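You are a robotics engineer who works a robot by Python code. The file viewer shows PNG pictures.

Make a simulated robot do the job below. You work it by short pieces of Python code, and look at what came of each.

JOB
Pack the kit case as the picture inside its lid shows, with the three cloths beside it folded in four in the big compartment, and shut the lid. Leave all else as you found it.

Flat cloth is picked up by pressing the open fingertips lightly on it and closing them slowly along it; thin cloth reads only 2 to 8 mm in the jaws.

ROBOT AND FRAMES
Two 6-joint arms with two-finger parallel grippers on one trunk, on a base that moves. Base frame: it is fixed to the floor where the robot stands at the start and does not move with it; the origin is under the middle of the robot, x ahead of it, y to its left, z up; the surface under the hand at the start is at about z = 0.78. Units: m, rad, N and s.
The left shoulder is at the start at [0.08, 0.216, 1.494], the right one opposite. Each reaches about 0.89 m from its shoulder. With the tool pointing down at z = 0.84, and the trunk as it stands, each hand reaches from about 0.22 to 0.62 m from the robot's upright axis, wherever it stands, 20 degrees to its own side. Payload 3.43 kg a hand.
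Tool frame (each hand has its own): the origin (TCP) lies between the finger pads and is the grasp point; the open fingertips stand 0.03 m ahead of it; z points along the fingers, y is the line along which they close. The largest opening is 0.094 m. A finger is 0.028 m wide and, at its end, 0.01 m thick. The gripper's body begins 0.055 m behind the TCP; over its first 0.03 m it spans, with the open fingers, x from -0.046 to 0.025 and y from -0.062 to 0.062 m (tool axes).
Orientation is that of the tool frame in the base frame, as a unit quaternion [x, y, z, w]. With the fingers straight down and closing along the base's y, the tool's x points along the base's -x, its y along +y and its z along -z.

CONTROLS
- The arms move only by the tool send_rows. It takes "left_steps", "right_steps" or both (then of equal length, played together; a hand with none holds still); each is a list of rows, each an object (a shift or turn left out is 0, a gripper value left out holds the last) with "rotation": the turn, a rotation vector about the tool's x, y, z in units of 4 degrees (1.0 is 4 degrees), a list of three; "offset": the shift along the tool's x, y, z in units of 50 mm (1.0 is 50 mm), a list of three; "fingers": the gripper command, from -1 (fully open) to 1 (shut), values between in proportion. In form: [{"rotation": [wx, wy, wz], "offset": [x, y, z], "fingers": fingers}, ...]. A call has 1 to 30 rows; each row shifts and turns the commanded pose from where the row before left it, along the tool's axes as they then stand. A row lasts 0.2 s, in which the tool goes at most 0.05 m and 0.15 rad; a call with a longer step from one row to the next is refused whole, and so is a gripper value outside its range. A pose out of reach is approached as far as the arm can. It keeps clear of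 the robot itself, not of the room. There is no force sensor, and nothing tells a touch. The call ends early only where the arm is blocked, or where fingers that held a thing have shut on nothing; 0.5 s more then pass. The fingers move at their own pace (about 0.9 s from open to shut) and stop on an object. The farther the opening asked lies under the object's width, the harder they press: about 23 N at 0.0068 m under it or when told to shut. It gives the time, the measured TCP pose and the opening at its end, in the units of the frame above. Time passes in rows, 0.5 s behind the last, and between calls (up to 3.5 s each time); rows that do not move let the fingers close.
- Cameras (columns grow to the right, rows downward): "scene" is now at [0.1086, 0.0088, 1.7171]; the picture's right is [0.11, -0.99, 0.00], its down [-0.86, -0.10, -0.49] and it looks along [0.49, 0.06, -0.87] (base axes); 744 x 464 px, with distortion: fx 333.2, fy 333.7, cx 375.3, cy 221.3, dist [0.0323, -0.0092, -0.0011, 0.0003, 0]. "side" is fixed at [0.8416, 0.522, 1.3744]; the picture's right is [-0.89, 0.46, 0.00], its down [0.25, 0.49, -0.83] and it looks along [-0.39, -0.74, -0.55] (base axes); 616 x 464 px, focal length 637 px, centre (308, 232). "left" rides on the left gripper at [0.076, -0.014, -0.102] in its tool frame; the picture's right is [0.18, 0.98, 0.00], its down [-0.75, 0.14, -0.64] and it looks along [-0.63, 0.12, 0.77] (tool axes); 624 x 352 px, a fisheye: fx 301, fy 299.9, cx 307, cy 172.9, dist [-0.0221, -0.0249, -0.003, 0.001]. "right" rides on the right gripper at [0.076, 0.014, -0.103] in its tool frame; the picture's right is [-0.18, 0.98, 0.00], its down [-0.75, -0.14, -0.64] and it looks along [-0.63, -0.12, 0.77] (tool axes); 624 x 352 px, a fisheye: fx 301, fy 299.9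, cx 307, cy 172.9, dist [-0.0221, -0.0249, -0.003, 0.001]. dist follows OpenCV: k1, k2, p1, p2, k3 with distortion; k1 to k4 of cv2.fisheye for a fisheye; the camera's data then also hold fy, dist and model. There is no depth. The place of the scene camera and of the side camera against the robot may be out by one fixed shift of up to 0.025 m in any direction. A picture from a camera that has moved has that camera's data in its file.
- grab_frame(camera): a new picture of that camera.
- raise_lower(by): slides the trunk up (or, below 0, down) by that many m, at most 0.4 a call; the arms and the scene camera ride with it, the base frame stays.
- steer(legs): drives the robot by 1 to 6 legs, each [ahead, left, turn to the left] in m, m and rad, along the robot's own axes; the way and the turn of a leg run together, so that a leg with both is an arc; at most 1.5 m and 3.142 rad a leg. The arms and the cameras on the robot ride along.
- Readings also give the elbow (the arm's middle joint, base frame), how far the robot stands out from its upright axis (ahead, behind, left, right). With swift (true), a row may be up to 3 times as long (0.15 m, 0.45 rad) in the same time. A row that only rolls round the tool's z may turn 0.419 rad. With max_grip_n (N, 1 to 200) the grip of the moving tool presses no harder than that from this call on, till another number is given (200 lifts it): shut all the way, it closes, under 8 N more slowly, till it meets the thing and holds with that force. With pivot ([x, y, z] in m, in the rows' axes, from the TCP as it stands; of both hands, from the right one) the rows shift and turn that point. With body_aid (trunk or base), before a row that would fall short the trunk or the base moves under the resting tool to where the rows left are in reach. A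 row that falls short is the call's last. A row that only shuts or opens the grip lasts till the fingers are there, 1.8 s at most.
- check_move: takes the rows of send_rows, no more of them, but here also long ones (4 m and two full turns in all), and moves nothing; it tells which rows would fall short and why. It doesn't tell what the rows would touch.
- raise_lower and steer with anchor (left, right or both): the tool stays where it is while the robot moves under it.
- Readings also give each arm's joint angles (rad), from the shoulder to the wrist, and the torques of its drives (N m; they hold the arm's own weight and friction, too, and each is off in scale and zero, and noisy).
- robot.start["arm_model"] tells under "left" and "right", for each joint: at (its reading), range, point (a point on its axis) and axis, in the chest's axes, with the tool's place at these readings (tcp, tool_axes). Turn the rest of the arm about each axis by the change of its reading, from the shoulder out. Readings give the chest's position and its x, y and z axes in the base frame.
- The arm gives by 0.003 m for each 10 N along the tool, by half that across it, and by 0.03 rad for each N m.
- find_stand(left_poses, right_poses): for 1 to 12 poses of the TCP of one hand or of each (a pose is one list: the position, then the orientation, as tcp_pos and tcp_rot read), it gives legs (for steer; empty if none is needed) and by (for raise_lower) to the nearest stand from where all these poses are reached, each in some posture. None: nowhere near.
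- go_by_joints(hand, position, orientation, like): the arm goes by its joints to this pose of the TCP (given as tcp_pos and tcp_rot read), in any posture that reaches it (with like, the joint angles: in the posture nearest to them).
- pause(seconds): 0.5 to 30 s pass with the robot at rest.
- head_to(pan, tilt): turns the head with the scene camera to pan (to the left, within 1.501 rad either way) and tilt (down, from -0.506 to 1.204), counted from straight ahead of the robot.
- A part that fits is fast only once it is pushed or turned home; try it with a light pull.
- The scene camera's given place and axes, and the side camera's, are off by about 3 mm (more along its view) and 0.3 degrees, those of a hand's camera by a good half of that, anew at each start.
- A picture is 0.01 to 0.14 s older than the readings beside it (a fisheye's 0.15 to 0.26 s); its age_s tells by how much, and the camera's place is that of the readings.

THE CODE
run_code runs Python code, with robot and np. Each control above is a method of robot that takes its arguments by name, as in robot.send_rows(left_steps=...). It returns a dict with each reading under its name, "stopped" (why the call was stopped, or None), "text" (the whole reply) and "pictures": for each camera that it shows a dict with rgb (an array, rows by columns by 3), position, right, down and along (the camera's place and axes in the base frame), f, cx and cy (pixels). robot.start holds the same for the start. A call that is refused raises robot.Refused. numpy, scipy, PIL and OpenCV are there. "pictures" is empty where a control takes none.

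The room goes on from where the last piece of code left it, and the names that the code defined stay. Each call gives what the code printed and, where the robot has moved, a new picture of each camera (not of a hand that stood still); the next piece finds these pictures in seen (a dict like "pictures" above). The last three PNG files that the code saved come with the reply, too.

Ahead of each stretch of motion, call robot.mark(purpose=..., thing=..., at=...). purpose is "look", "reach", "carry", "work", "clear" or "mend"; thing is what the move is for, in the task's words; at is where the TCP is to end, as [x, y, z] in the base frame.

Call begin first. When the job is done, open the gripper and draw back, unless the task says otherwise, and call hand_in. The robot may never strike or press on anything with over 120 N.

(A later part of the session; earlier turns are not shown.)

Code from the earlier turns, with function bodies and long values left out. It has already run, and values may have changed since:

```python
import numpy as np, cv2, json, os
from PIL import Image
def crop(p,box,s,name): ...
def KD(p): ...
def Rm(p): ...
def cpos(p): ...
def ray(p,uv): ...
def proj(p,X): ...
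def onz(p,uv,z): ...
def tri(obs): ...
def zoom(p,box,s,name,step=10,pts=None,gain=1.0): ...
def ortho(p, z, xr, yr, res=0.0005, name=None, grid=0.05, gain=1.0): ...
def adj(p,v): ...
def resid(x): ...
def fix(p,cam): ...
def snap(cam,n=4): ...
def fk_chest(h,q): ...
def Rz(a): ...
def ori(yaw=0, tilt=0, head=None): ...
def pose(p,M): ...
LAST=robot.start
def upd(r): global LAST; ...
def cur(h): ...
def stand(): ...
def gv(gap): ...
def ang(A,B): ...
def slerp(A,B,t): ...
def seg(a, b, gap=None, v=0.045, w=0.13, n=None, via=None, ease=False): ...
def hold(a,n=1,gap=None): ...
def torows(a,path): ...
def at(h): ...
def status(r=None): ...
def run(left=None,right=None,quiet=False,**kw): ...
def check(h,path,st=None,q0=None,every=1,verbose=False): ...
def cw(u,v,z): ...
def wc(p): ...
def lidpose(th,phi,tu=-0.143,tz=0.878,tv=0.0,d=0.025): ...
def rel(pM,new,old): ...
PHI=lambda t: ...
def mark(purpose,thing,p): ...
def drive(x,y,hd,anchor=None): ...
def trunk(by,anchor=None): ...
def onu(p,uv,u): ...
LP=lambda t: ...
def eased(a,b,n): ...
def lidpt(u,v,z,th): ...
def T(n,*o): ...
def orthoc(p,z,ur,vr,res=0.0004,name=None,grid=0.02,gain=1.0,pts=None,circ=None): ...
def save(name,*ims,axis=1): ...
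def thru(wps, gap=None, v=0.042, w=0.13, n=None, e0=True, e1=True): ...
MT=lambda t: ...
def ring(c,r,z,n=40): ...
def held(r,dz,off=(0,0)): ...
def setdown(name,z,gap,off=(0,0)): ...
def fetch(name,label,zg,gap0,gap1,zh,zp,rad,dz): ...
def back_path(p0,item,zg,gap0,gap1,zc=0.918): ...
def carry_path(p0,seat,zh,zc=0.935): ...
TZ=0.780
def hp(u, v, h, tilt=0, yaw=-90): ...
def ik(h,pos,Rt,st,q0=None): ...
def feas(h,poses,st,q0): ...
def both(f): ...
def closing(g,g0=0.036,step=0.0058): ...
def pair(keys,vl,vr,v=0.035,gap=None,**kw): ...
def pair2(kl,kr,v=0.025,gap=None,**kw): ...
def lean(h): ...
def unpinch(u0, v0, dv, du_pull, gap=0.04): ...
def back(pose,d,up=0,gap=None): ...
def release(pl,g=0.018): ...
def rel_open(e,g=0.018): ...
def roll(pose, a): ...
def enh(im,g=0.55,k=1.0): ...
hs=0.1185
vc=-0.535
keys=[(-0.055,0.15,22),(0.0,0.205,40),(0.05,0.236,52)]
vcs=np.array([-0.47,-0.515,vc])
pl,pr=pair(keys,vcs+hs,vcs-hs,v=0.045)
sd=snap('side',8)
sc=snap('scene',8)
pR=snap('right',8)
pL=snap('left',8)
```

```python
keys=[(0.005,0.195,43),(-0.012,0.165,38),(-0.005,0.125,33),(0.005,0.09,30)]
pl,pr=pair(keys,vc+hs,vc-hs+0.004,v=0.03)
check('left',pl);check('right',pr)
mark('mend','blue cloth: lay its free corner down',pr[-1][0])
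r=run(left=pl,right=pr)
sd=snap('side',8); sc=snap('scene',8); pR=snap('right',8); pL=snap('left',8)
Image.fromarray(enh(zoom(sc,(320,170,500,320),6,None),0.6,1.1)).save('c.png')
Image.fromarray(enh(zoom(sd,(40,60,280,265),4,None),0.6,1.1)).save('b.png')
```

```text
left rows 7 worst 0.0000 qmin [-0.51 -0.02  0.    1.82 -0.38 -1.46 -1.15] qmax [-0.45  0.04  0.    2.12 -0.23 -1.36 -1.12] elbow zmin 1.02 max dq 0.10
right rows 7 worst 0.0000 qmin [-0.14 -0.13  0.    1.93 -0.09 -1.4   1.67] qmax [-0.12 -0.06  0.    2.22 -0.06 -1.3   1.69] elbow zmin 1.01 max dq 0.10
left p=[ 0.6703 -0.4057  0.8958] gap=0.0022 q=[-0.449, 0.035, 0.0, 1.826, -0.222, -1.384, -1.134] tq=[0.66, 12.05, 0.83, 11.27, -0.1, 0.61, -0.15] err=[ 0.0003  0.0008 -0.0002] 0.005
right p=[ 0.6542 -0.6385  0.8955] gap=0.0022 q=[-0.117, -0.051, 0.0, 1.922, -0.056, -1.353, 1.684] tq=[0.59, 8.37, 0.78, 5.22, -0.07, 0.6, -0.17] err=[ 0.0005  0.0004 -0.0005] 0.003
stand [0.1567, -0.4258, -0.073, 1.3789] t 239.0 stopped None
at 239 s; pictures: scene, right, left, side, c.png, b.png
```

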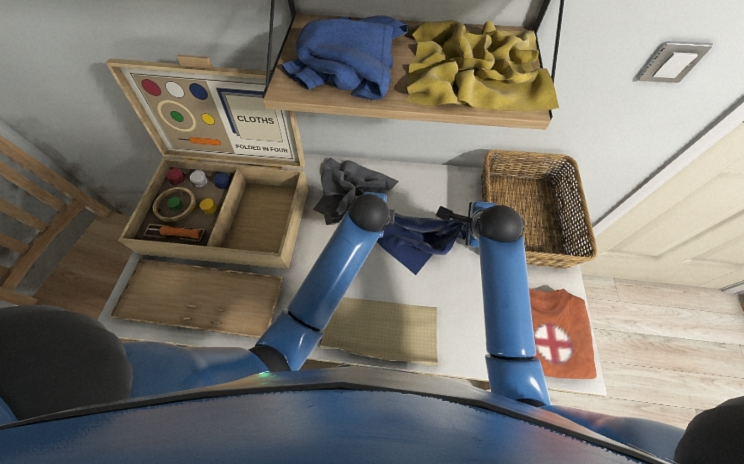

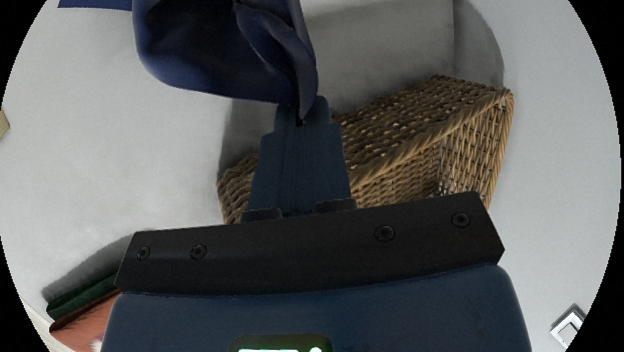

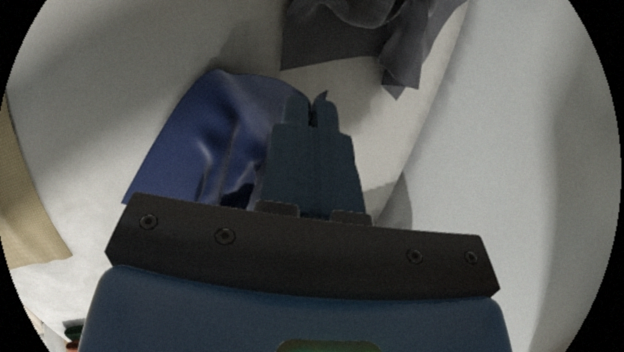

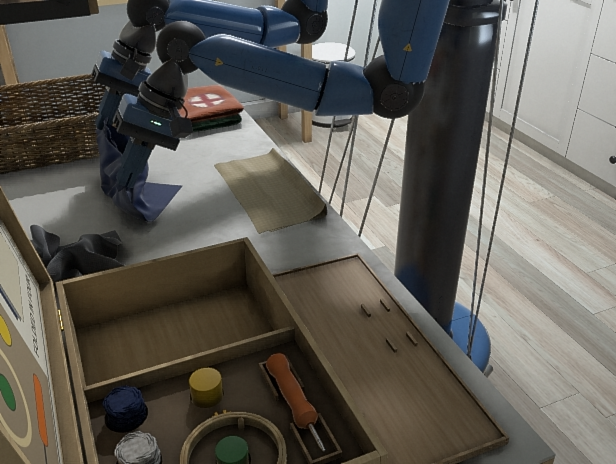

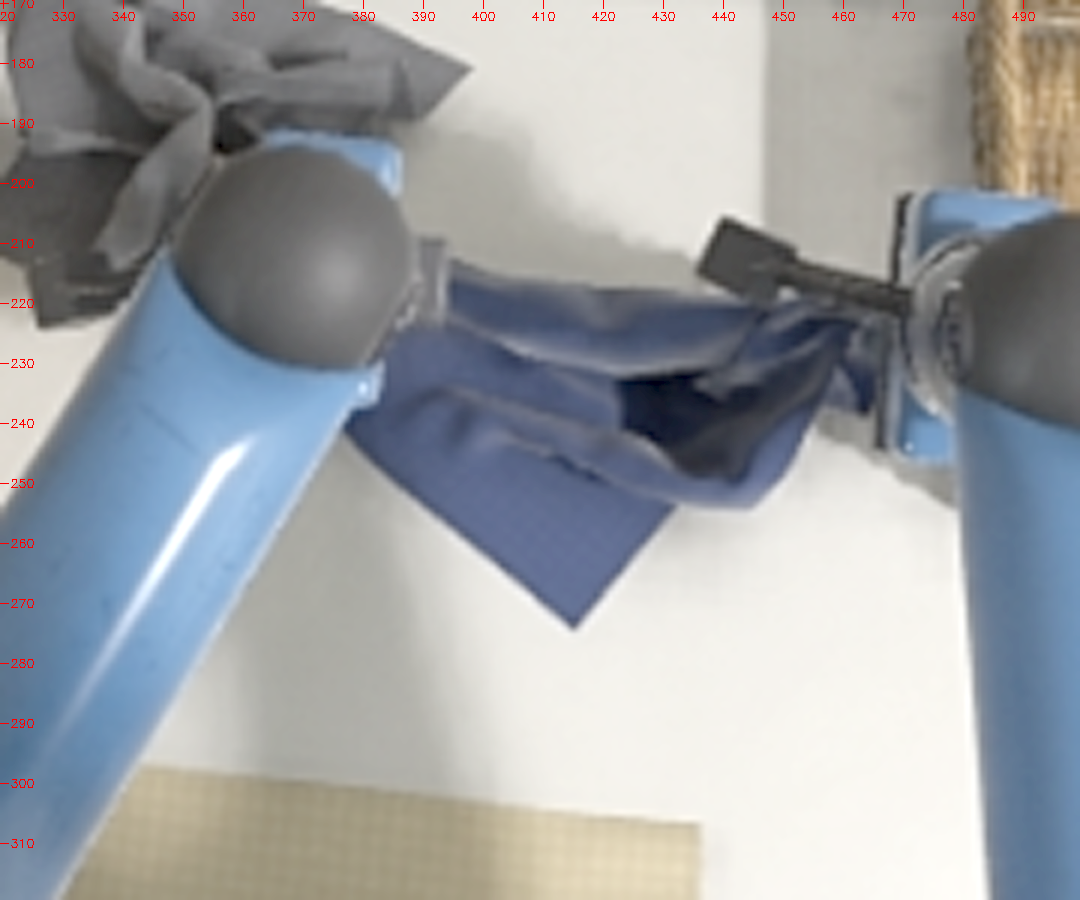

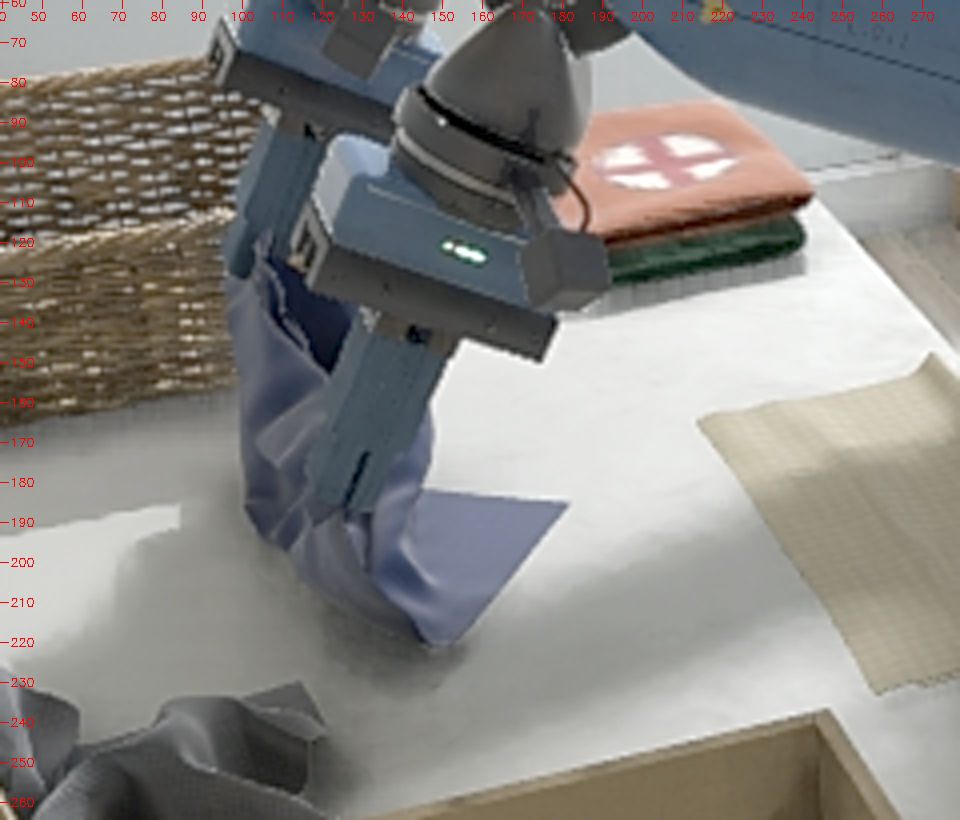

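```python
eR=hp(0.065,-0.636,0.07,30,-90)
p1=thru([at('right'),eR],v=0.03)
pr=p1+[(eR[0],eR[1],0.02),(eR[0],eR[1],0.034)]+thru([eR,back(eR,0.03,0.005)[:2],hp(-0.03,-0.60,0.10,16,-104),hp(-0.072,-0.532,0.06,0,-120)],v=0.035)
n0=len(p1)+3
pl=hold(at('left'),n0)+thru([at('left'),hp(-0.02,-0.34,0.065,8,-55)],n=len(pr)-n0-2)
pl+=hold(pl[-1],len(pr)-len(pl))
check('left',pl);check('right',pr)
print(robot.check_move(left_steps=torows(at('left'),pl),right_steps=torows(at('right'),pr))['text'])
mark('mend','blue cloth: take its free corner',pr[-1][0])
r=run(left=pl,right=pr)
sd=snap('side',8); sc=snap('scene',8); pR=snap('right',8); pL=snap('left',8)
Image.fromarray(enh(zoom(sd,(40,60,280,265),4,None),0.6,1.1)).save('b.png')
a=enh(orthoc(pR,TZ+0.002,(-0.16,0.06),(-0.62,-0.40),0.0003,None,grid=0.02),0.6,1.1)
b=enh(orthoc(sc,TZ+0.002,(-0.16,0.06),(-0.62,-0.40),0.0003,None,grid=0.02),0.6,1.1)
save('c.png',a,b)
```

```text
left rows 15 worst 0.0000 qmin [-0.45  0.04  0.    1.73 -0.23 -1.72 -1.13] qmax [-0.21  0.12  0.    1.82 -0.03 -1.39 -0.75] elbow zmin 1.02 max dq 0.08
right rows 15 worst 0.0000 qmin [-0.4  -0.02  0.    1.68 -0.08 -1.84  1.69] qmax [-0.12  0.13  0.    1.92  0.   -1.26  2.49] elbow zmin 1.02 max dq 0.13
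every row is in reach
left p=[ 0.6616 -0.3287  0.875 ] gap=0.0022 q=[-0.209, 0.126, 0.0, 1.733, -0.033, -1.721, -0.757] tq=[0.63, 12.67, 0.66, 10.24, 0.22, 0.45, -0.09] err=[0.0004 0.0005 0.0003] 0.006
right p=[ 0.5997 -0.5169  0.87  ] gap=0.0344 q=[-0.4, 0.138, 0.0, 1.707, 0.003, -1.85, 2.491] tq=[1.09, 10.79, 0.71, 4.76, 0.1, 0.16, -0.2] err=[-0.0004  0.0005 -0.    ] 0.007
stand [0.1568, -0.4258, -0.073, 1.3789] t 243.0 stopped None
at 243 s; pictures: scene, right, left, side, b.png, c.png
```

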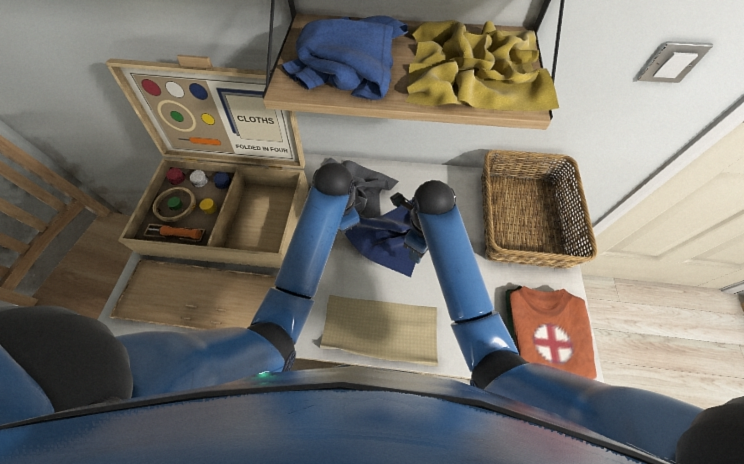

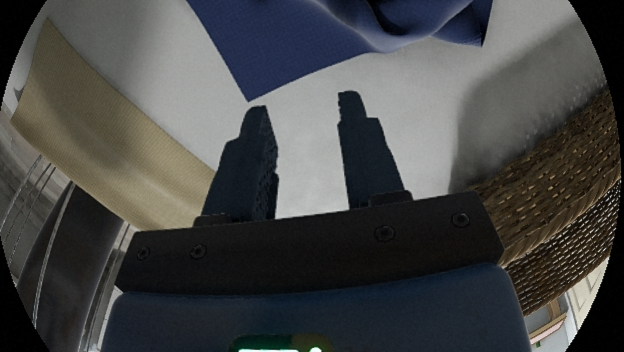

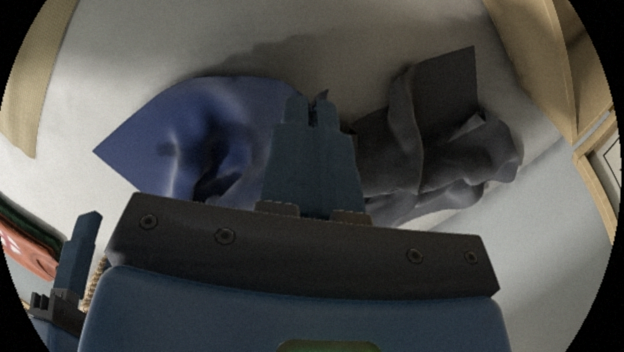

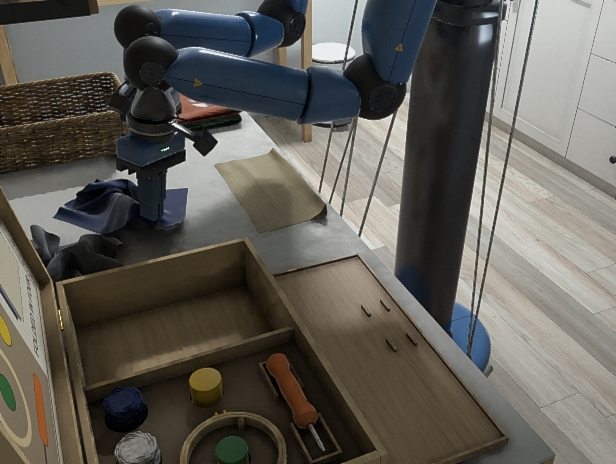

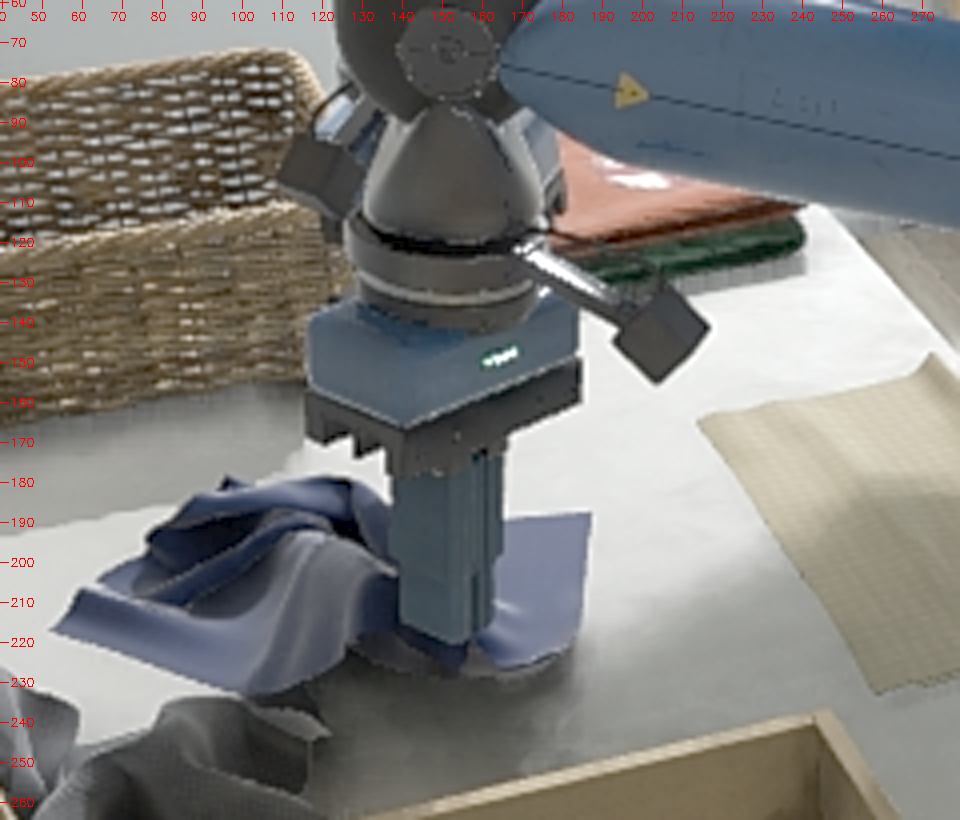

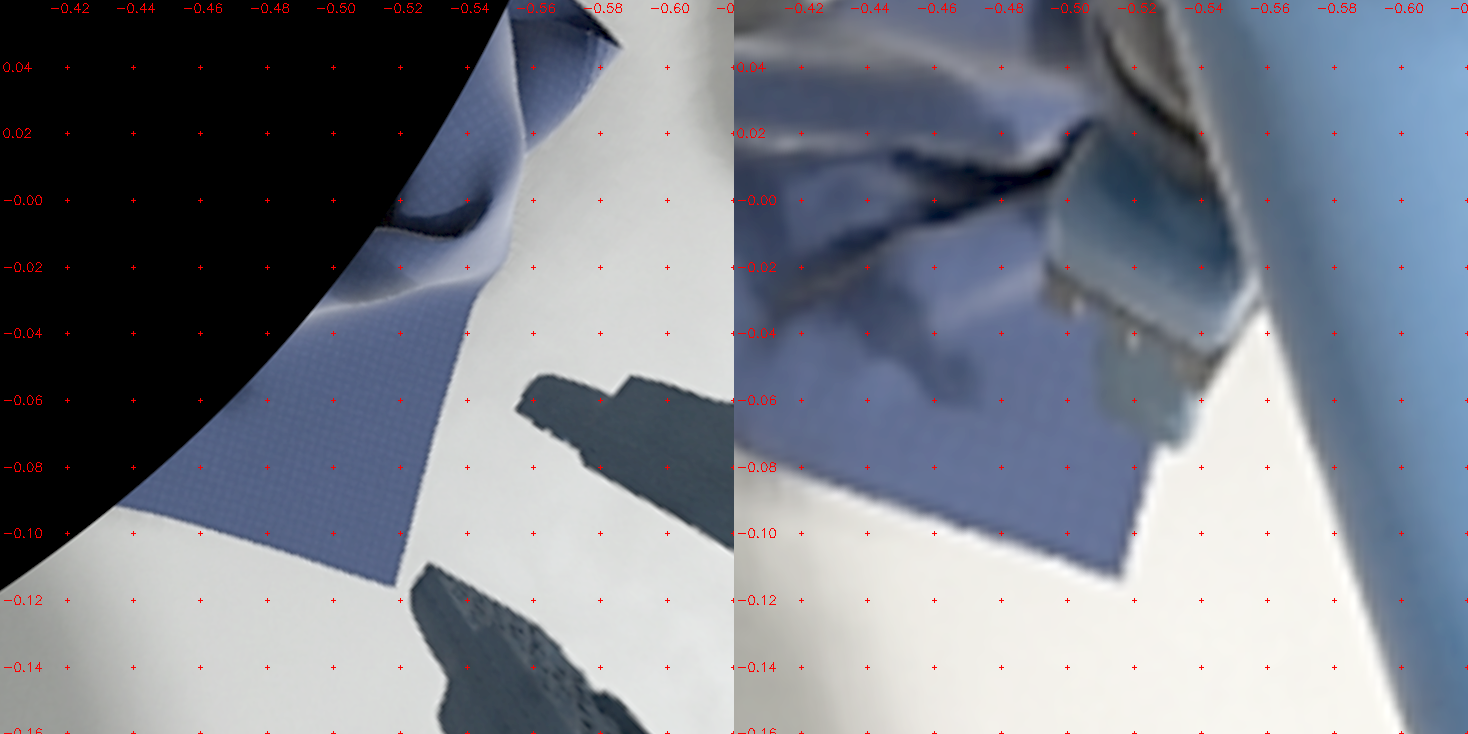

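```python
g=hp(-0.0846,-0.5102,-0.0005,0,-106)
p=thru([at('right'),hp(-0.0835,-0.513,0.022,0,-108),g],v=0.022)+hold(g,1)+closing(g,0.034,0.005)
mark('mend','blue cloth: take its free corner',g[0])
r=run(right=p)
if LAST['right_finger_gap']>0.0016:
    kr=[(-0.08,-0.52,0.035,3,-102),(-0.06,-0.555,0.11,16,-93),(-0.005,-0.62,0.19,38,-90),(0.06,-0.652,0.24,53,-90)]
    kl=[(-0.035,-0.342,0.08,9,-45),(-0.055,-0.362,0.135,17,-25),(-0.007,-0.419,0.213,38,-12),(0.056,-0.449,0.262,53,-8)]
    pl,pr=pair2(kl,kr,v=0.04)
    check('left',pl);check('right',pr)
    print(robot.check_move(left_steps=torows(at('left'),pl),right_steps=torows(at('right'),pr))['text'])
```

```text
left p=[ 0.661  -0.3289  0.8753] gap=0.0022 q=[-0.211, 0.124, 0.0, 1.733, -0.033, -1.721, -0.757] tq=[0.3, 12.36, 0.71, 10.45, 0.14, 0.45, -0.06] err=[-0.0002  0.0003  0.0006] 0.005
right p=[ 0.589  -0.4941  0.8114] gap=0.0022 q=[-0.464, 0.12, 0.0, 1.543, 0.002, -1.667, 2.306] tq=[0.54, 9.66, 0.81, 3.53, 0.04, 0.04, -0.19] err=[-0.      0.0007  0.0019] 0.006
stand [0.1567, -0.4258, -0.073, 1.379] t 246.7 stopped None
left rows 11 worst 0.0000 qmin [-0.56  0.    0.    1.77 -0.45 -1.8  -0.67] qmax [-0.22  0.14  0.    2.16 -0.03 -1.38  0.31] elbow zmin 1.02 max dq 0.15
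right rows 11 worst 0.0000 qmin [-0.46 -0.07  0.    1.62 -0.14 -1.76  1.67] qmax [-0.12  0.1   0.    2.21 -0.01 -1.24  2.26] elbow zmin 1.02 max dq 0.12
every row is in reach
at 247 s; pictures: scene, right, side
```

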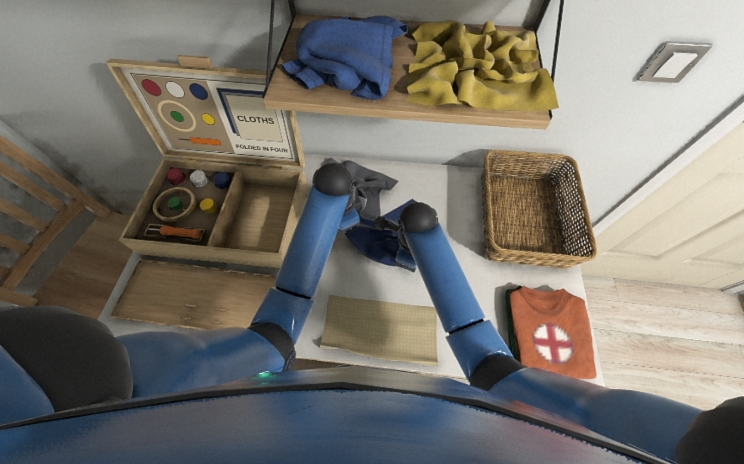

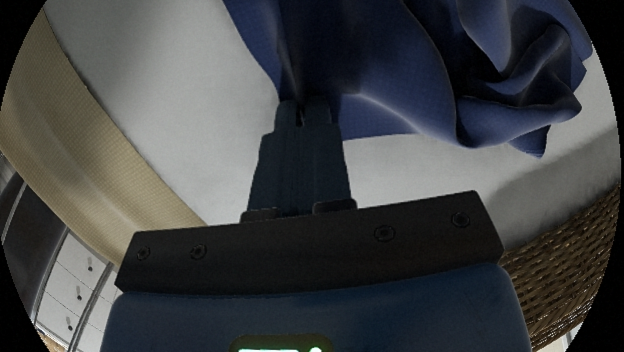

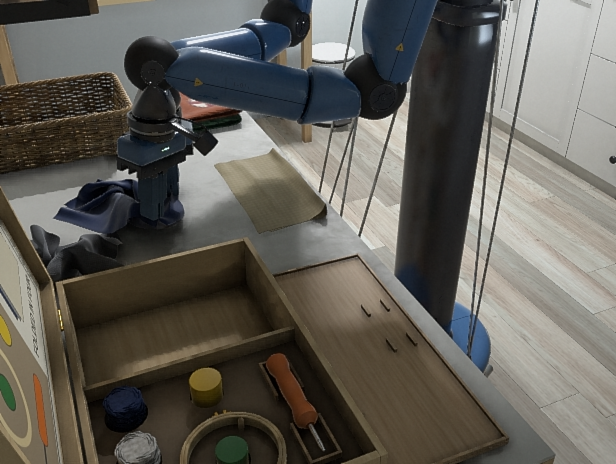

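```python
mark('mend','blue cloth: hang it out flat',pl[-1][0])
r=run(left=pl,right=pr)
sd=snap('side',8); sc=snap('scene',8); pR=snap('right',8); pL=snap('left',8)
Image.fromarray(enh(zoom(sc,(320,130,500,300),6,None),0.6,1.1)).save('c.png')
Image.fromarray(enh(zoom(sd,(10,0,250,255),4,None),0.6,1.1)).save('b.png')
```

```text
left p=[ 0.7091 -0.4416  1.0597] gap=0.0022 q=[-0.553, 0.134, 0.0, 2.07, -0.44, -1.379, 0.305] tq=[1.38, 13.41, 0.47, 10.53, -0.14, 1.05, -0.15] err=[-0.0005  0.0002 -0.0004] 0.005
right p=[ 0.7008 -0.6445  1.0379] gap=0.0022 q=[-0.113, -0.009, 0.0, 2.169, -0.089, -1.246, 1.667] tq=[0.69, 8.89, 0.62, 4.77, -0.11, 0.98, -0.14] err=[ 0.0013  0.0001 -0.0002] 0.005
stand [0.1568, -0.4258, -0.073, 1.3789] t 250.1 stopped None
at 251 s; pictures: scene, right, left, side, c.png, b.png
```

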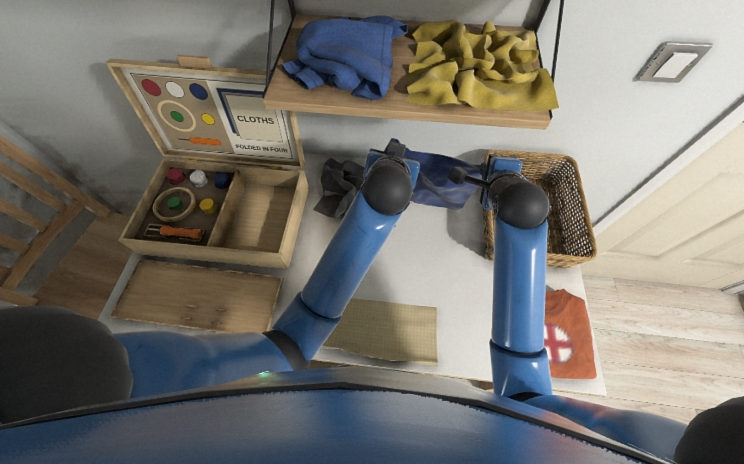

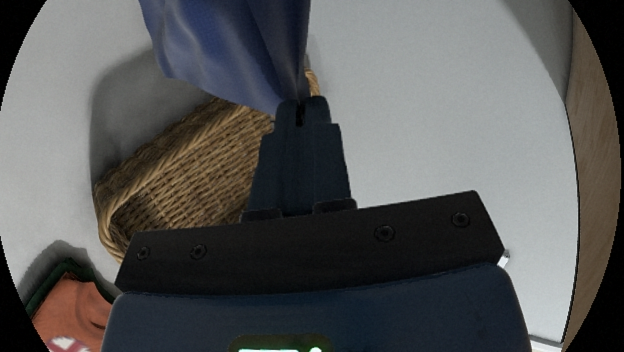

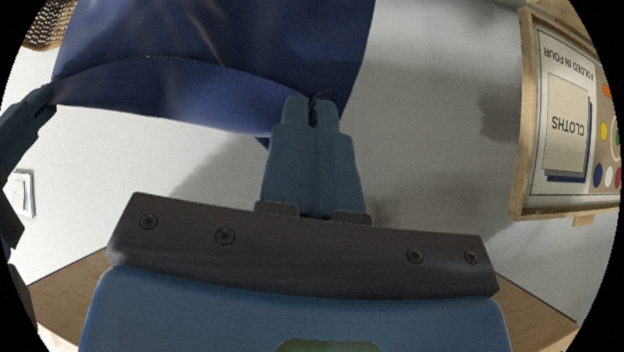

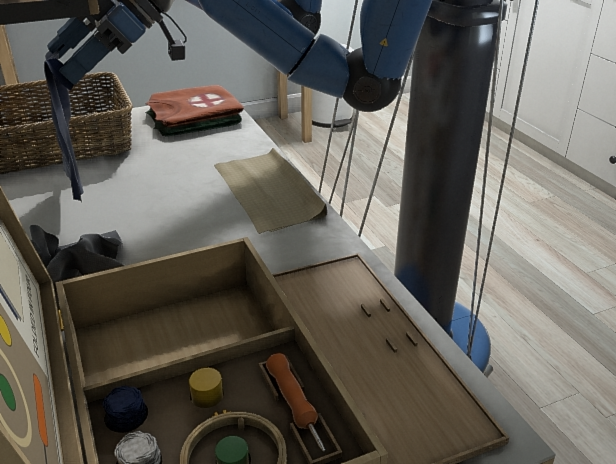

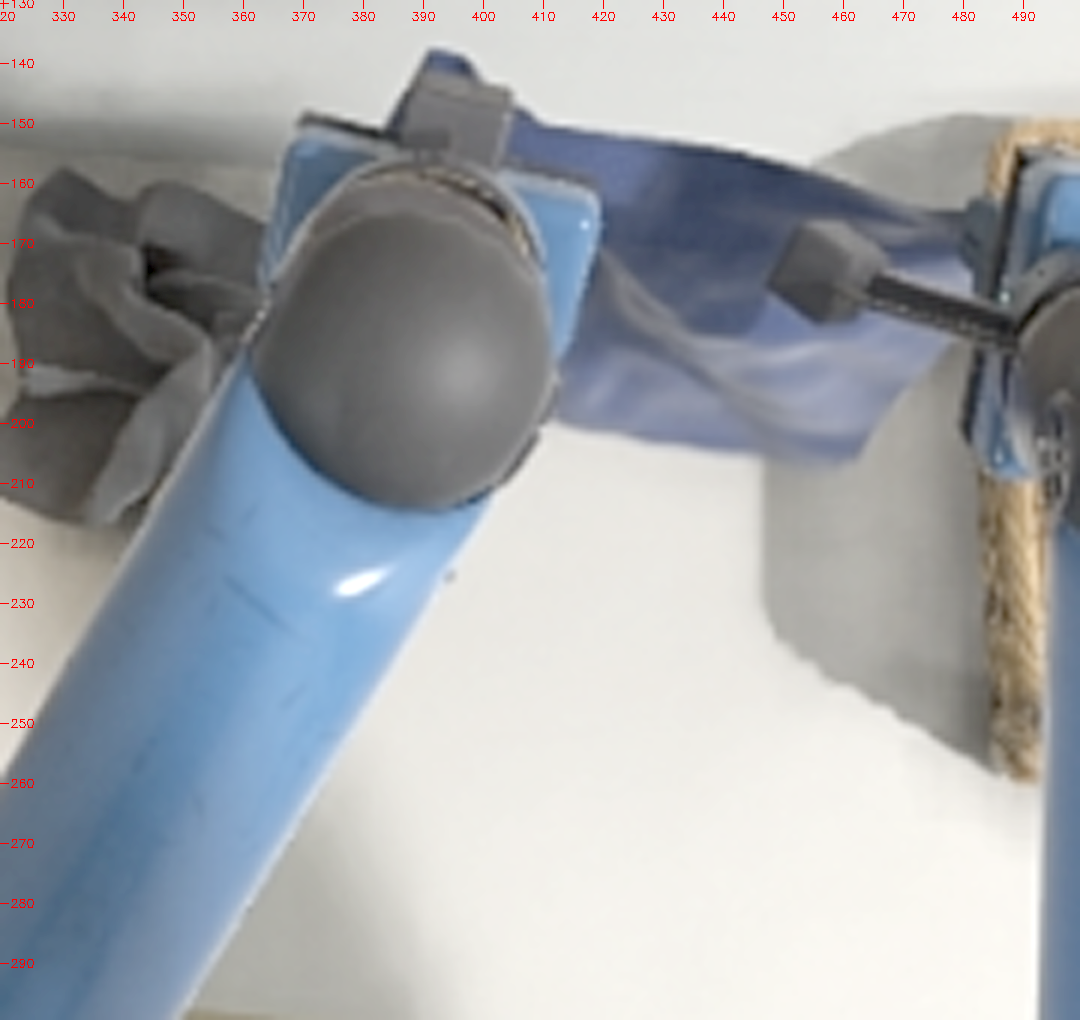

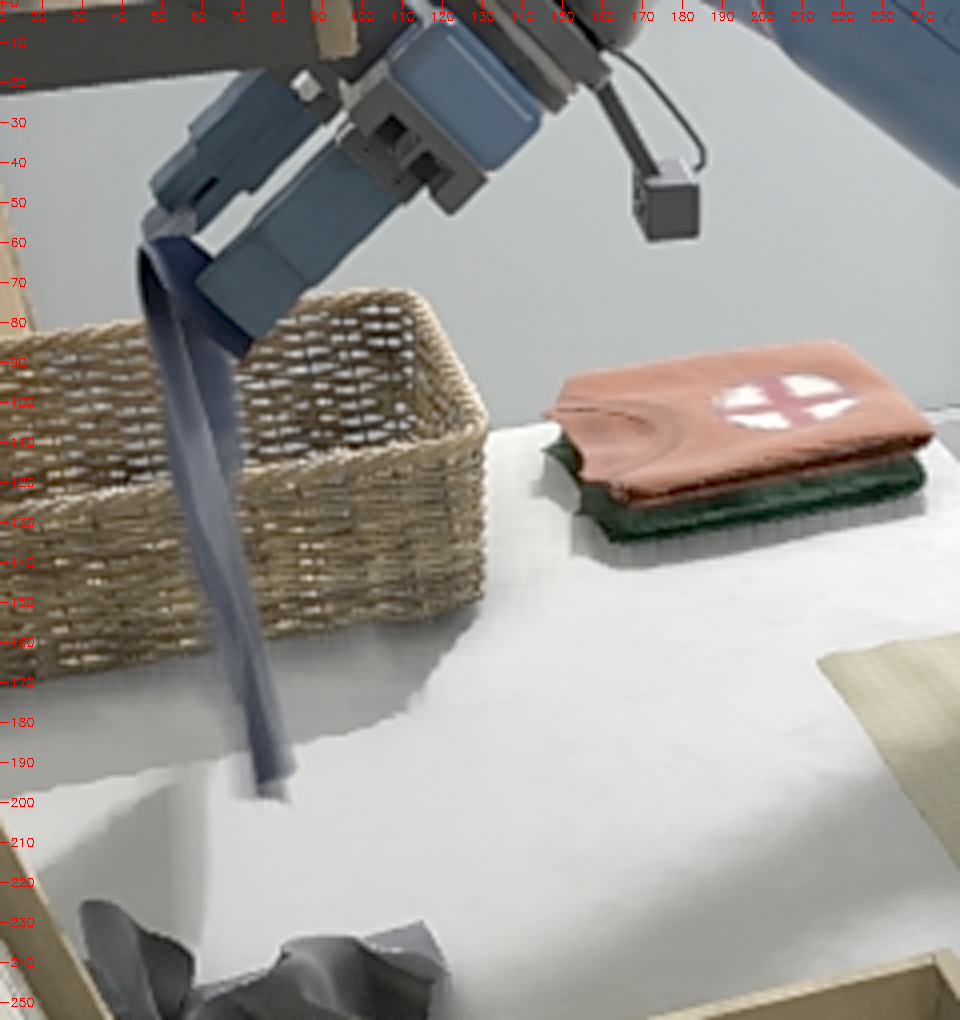

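```python
sd=snap('side',1); sc=snap('scene',1); pR=snap('right',1); pL=snap('left',1)
def onv(p,uv,v):
    a=np.array(p['position']); b=onz(p,uv,0.8); A=wc(a); B=wc(b); t=(v-A[1])/(B[1]-A[1]); return A+t*(B-A)
print(onv(sd,(78,199),-0.405), onv(sd,(76,199),-0.41))
print(onv(sc,(462,206),-0.668), onv(pR,(160,77),-0.668))
T('BR',(sc,(462,206)),(pR,(160,77)))
Image.fromarray(enh(zoom(sd,(10,0,150,255),4,None),0.6,1.1)).save('b.png')
```

```text
[ 0.0765 -0.405   0.8629] [ 0.0793 -0.41    0.8609]
[ 0.1584 -0.668   0.7123] [ 0.1183 -0.668   0.7138]
BR [ 0.725  -0.6273  0.8632] [ 0.0603 -0.6329  0.8632] [[0.3, 0.0], [-0.3, -0.7]]
at 251 s; pictures: b.png
```

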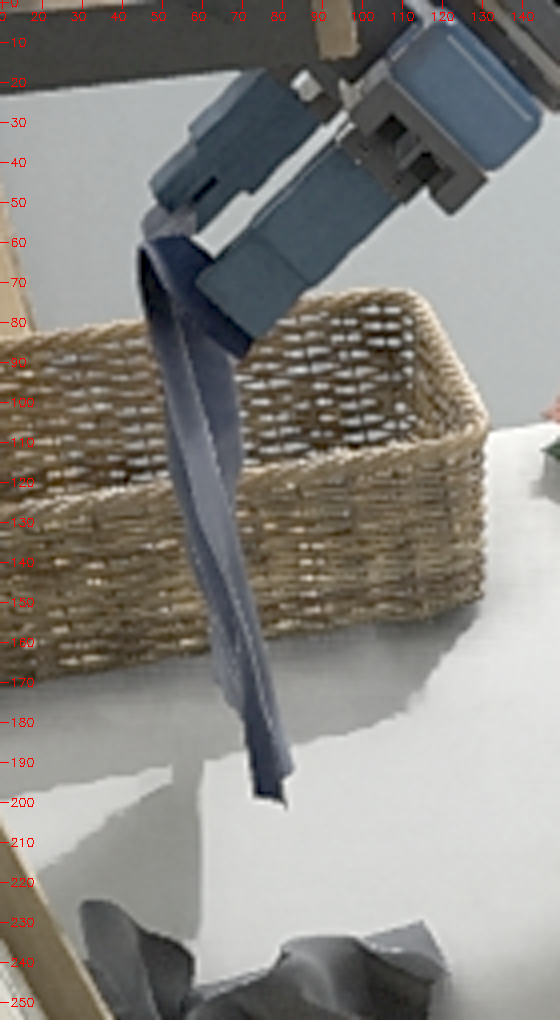

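```python
sd=snap('side',12); sc=snap('scene',12); pR=snap('right',8); pL=snap('left',8)
Image.fromarray(enh(zoom(sc,(390,130,500,225),10,None),0.7,1.2)).save('c.png')
save('a.png',enh(zoom(pR,(100,0,400,140),4,None,step=20),0.6,1.2),enh(zoom(pL,(0,0,400,180),3,None,step=20),0.6,1.2),axis=0)
Image.fromarray(enh(zoom(sd,(30,40,110,215),7,None),0.6,1.2)).save('b.png')
```

```text
at 251 s; pictures: c.png, a.png, b.png
```

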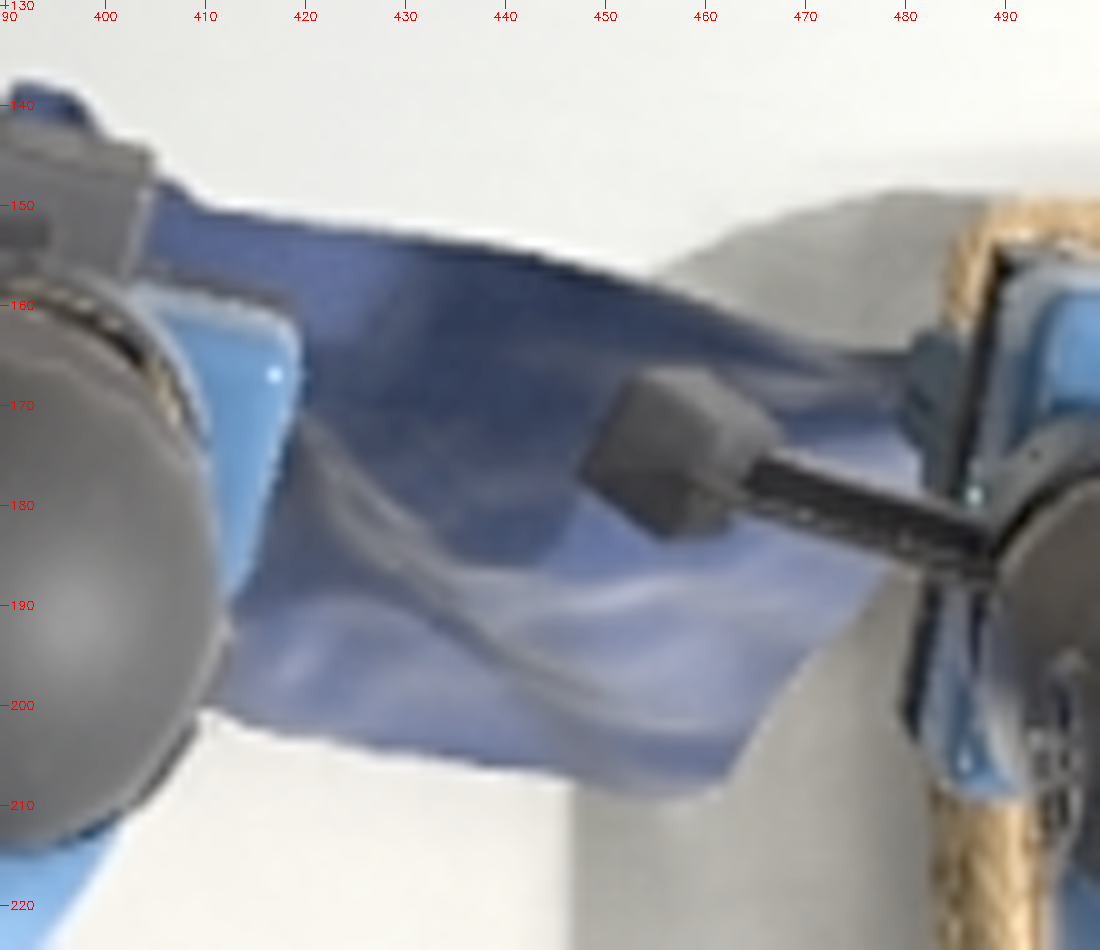

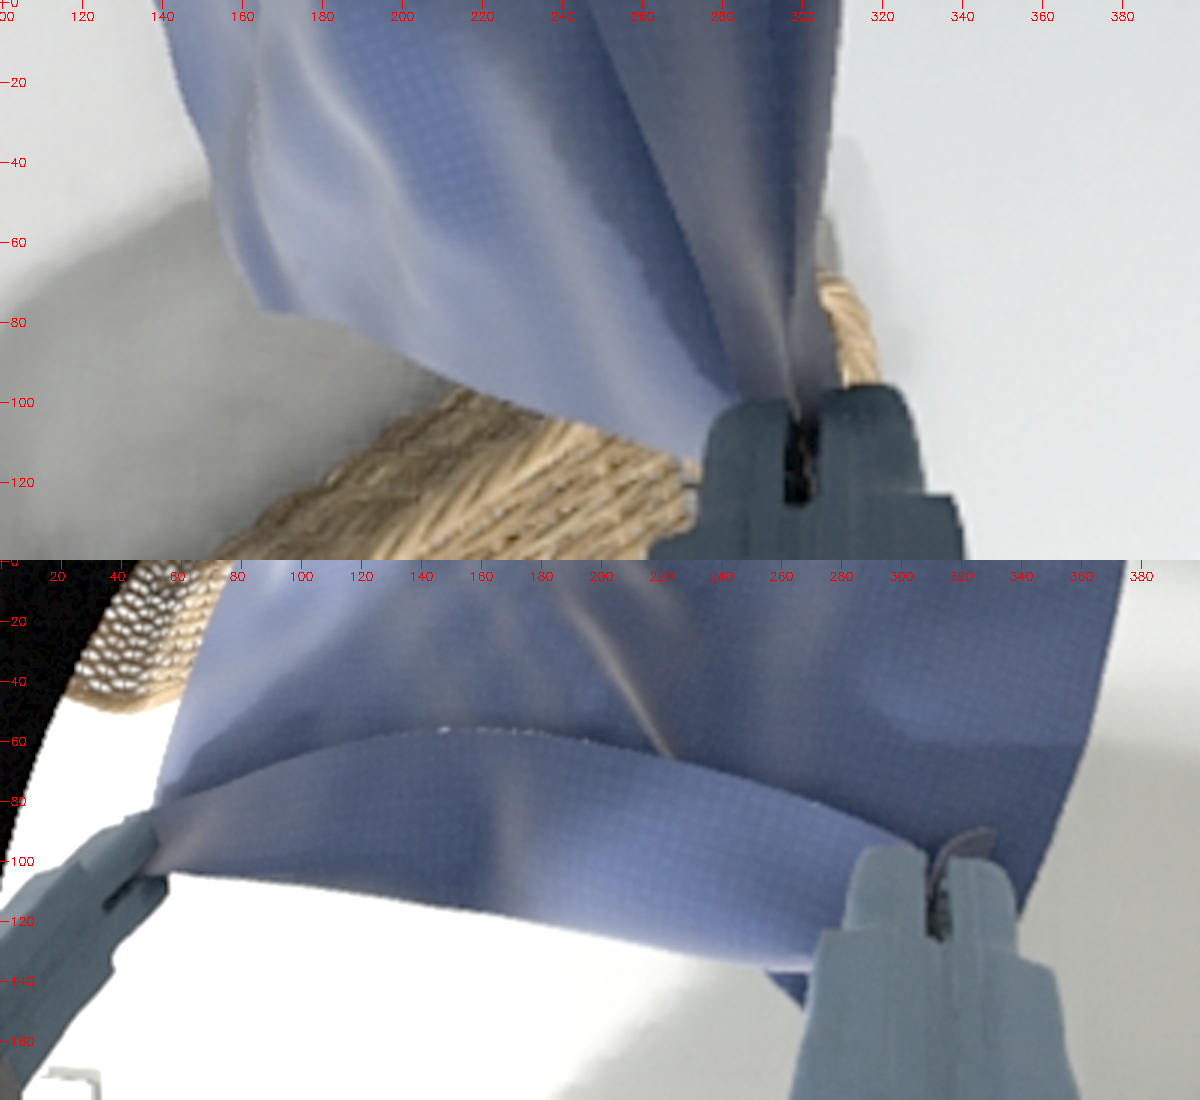

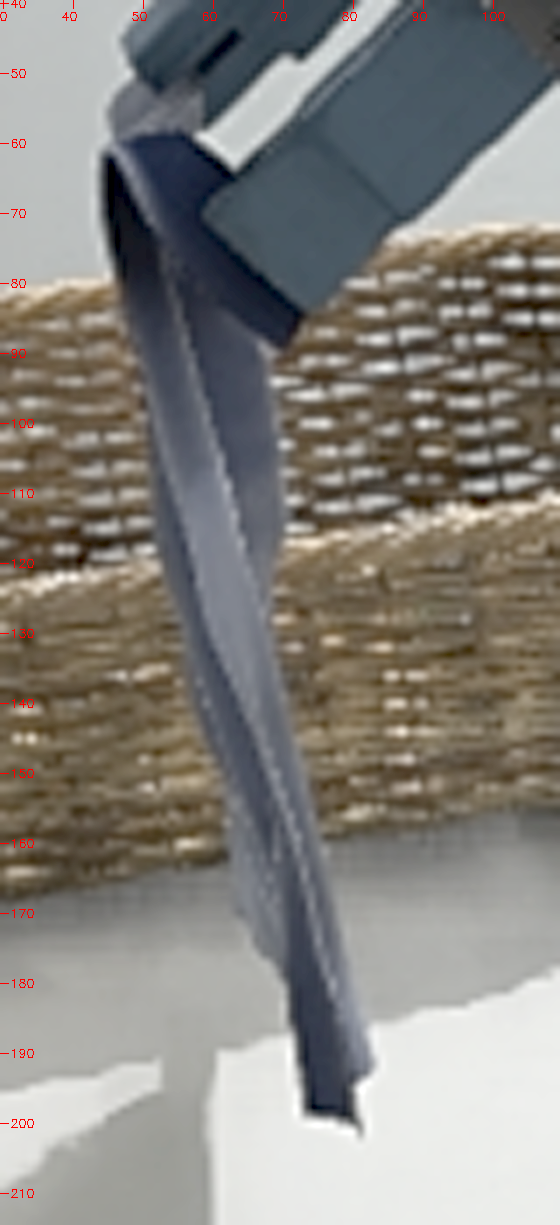

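```python
vr_=-0.653; vl_=-0.449
kr=[(0.078,vr_,0.226,54,-90),(0.060,vr_,0.204,50,-90),(0.006,vr_,0.148,37,-90),(-0.062,vr_,0.08,18,-90),(-0.112,vr_,0.028,3,-90),(-0.12,vr_,0.02,0,-90)]
kl=[(0.062,vl_,0.222,48,-5),(0.04,vl_,0.192,42,-3),(-0.018,vl_,0.138,28,0),(-0.088,vl_,0.074,12,0),(-0.14,vl_,0.028,2,0),(-0.148,vl_,0.02,0,0)]
pl,pr=pair2(kl,kr,v=0.028)
check('left',pl);check('right',pr)
print(robot.check_move(left_steps=torows(at('left'),pl),right_steps=torows(at('right'),pr))['text'])
mark('mend','blue cloth: lay it out flat',pl[-1][0])
r=run(left=pl,right=pr)
sd=snap('side',8); sc=snap('scene',8); pR=snap('right',8); pL=snap('left',8)
b=enh(orthoc(sc,TZ+0.002,(-0.24,0.16),(-0.74,-0.34),0.0005,None,grid=0.02),0.6,1.1); save('c.png',b)
Image.fromarray(enh(zoom(sd,(40,100,280,265),5,None),0.6,1.1)).save('b.png')
```

```text
left rows 13 worst 0.0000 qmin [-0.58 -0.02  0.    1.76 -0.43 -1.75  0.34] qmax [-0.53  0.15  0.    2.02  0.   -1.37  0.58] elbow zmin 1.02 max dq 0.06
right rows 13 worst 0.0000 qmin [-0.12 -0.11  0.    1.84 -0.09 -1.75  1.67] qmax [-0.11  0.    0.    2.12 -0.   -1.17  1.68] elbow zmin 1.01 max dq 0.07
every row is in reach
left p=[ 0.5297 -0.4285  0.8288] gap=0.0022 q=[-0.581, -0.019, 0.0, 1.763, -0.003, -1.74, 0.581] tq=[1.19, 10.2, 0.44, 9.53, 0.21, 0.13, -0.1] err=[-0.0003  0.0008 -0.0012] 0.006
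right p=[ 0.5434 -0.6343  0.8303] gap=0.0022 q=[-0.11, -0.087, 0.0, 1.84, 0.002, -1.754, 1.677] tq=[0.29, 7.19, 0.77, 4.86, 0.03, 0.03, -0.14] err=[-0.0003  0.0004  0.0003] 0.004
stand [0.1568, -0.4258, -0.073, 1.3789] t 254.4 stopped None
at 254 s; pictures: scene, right, left, side, c.png, b.png
```

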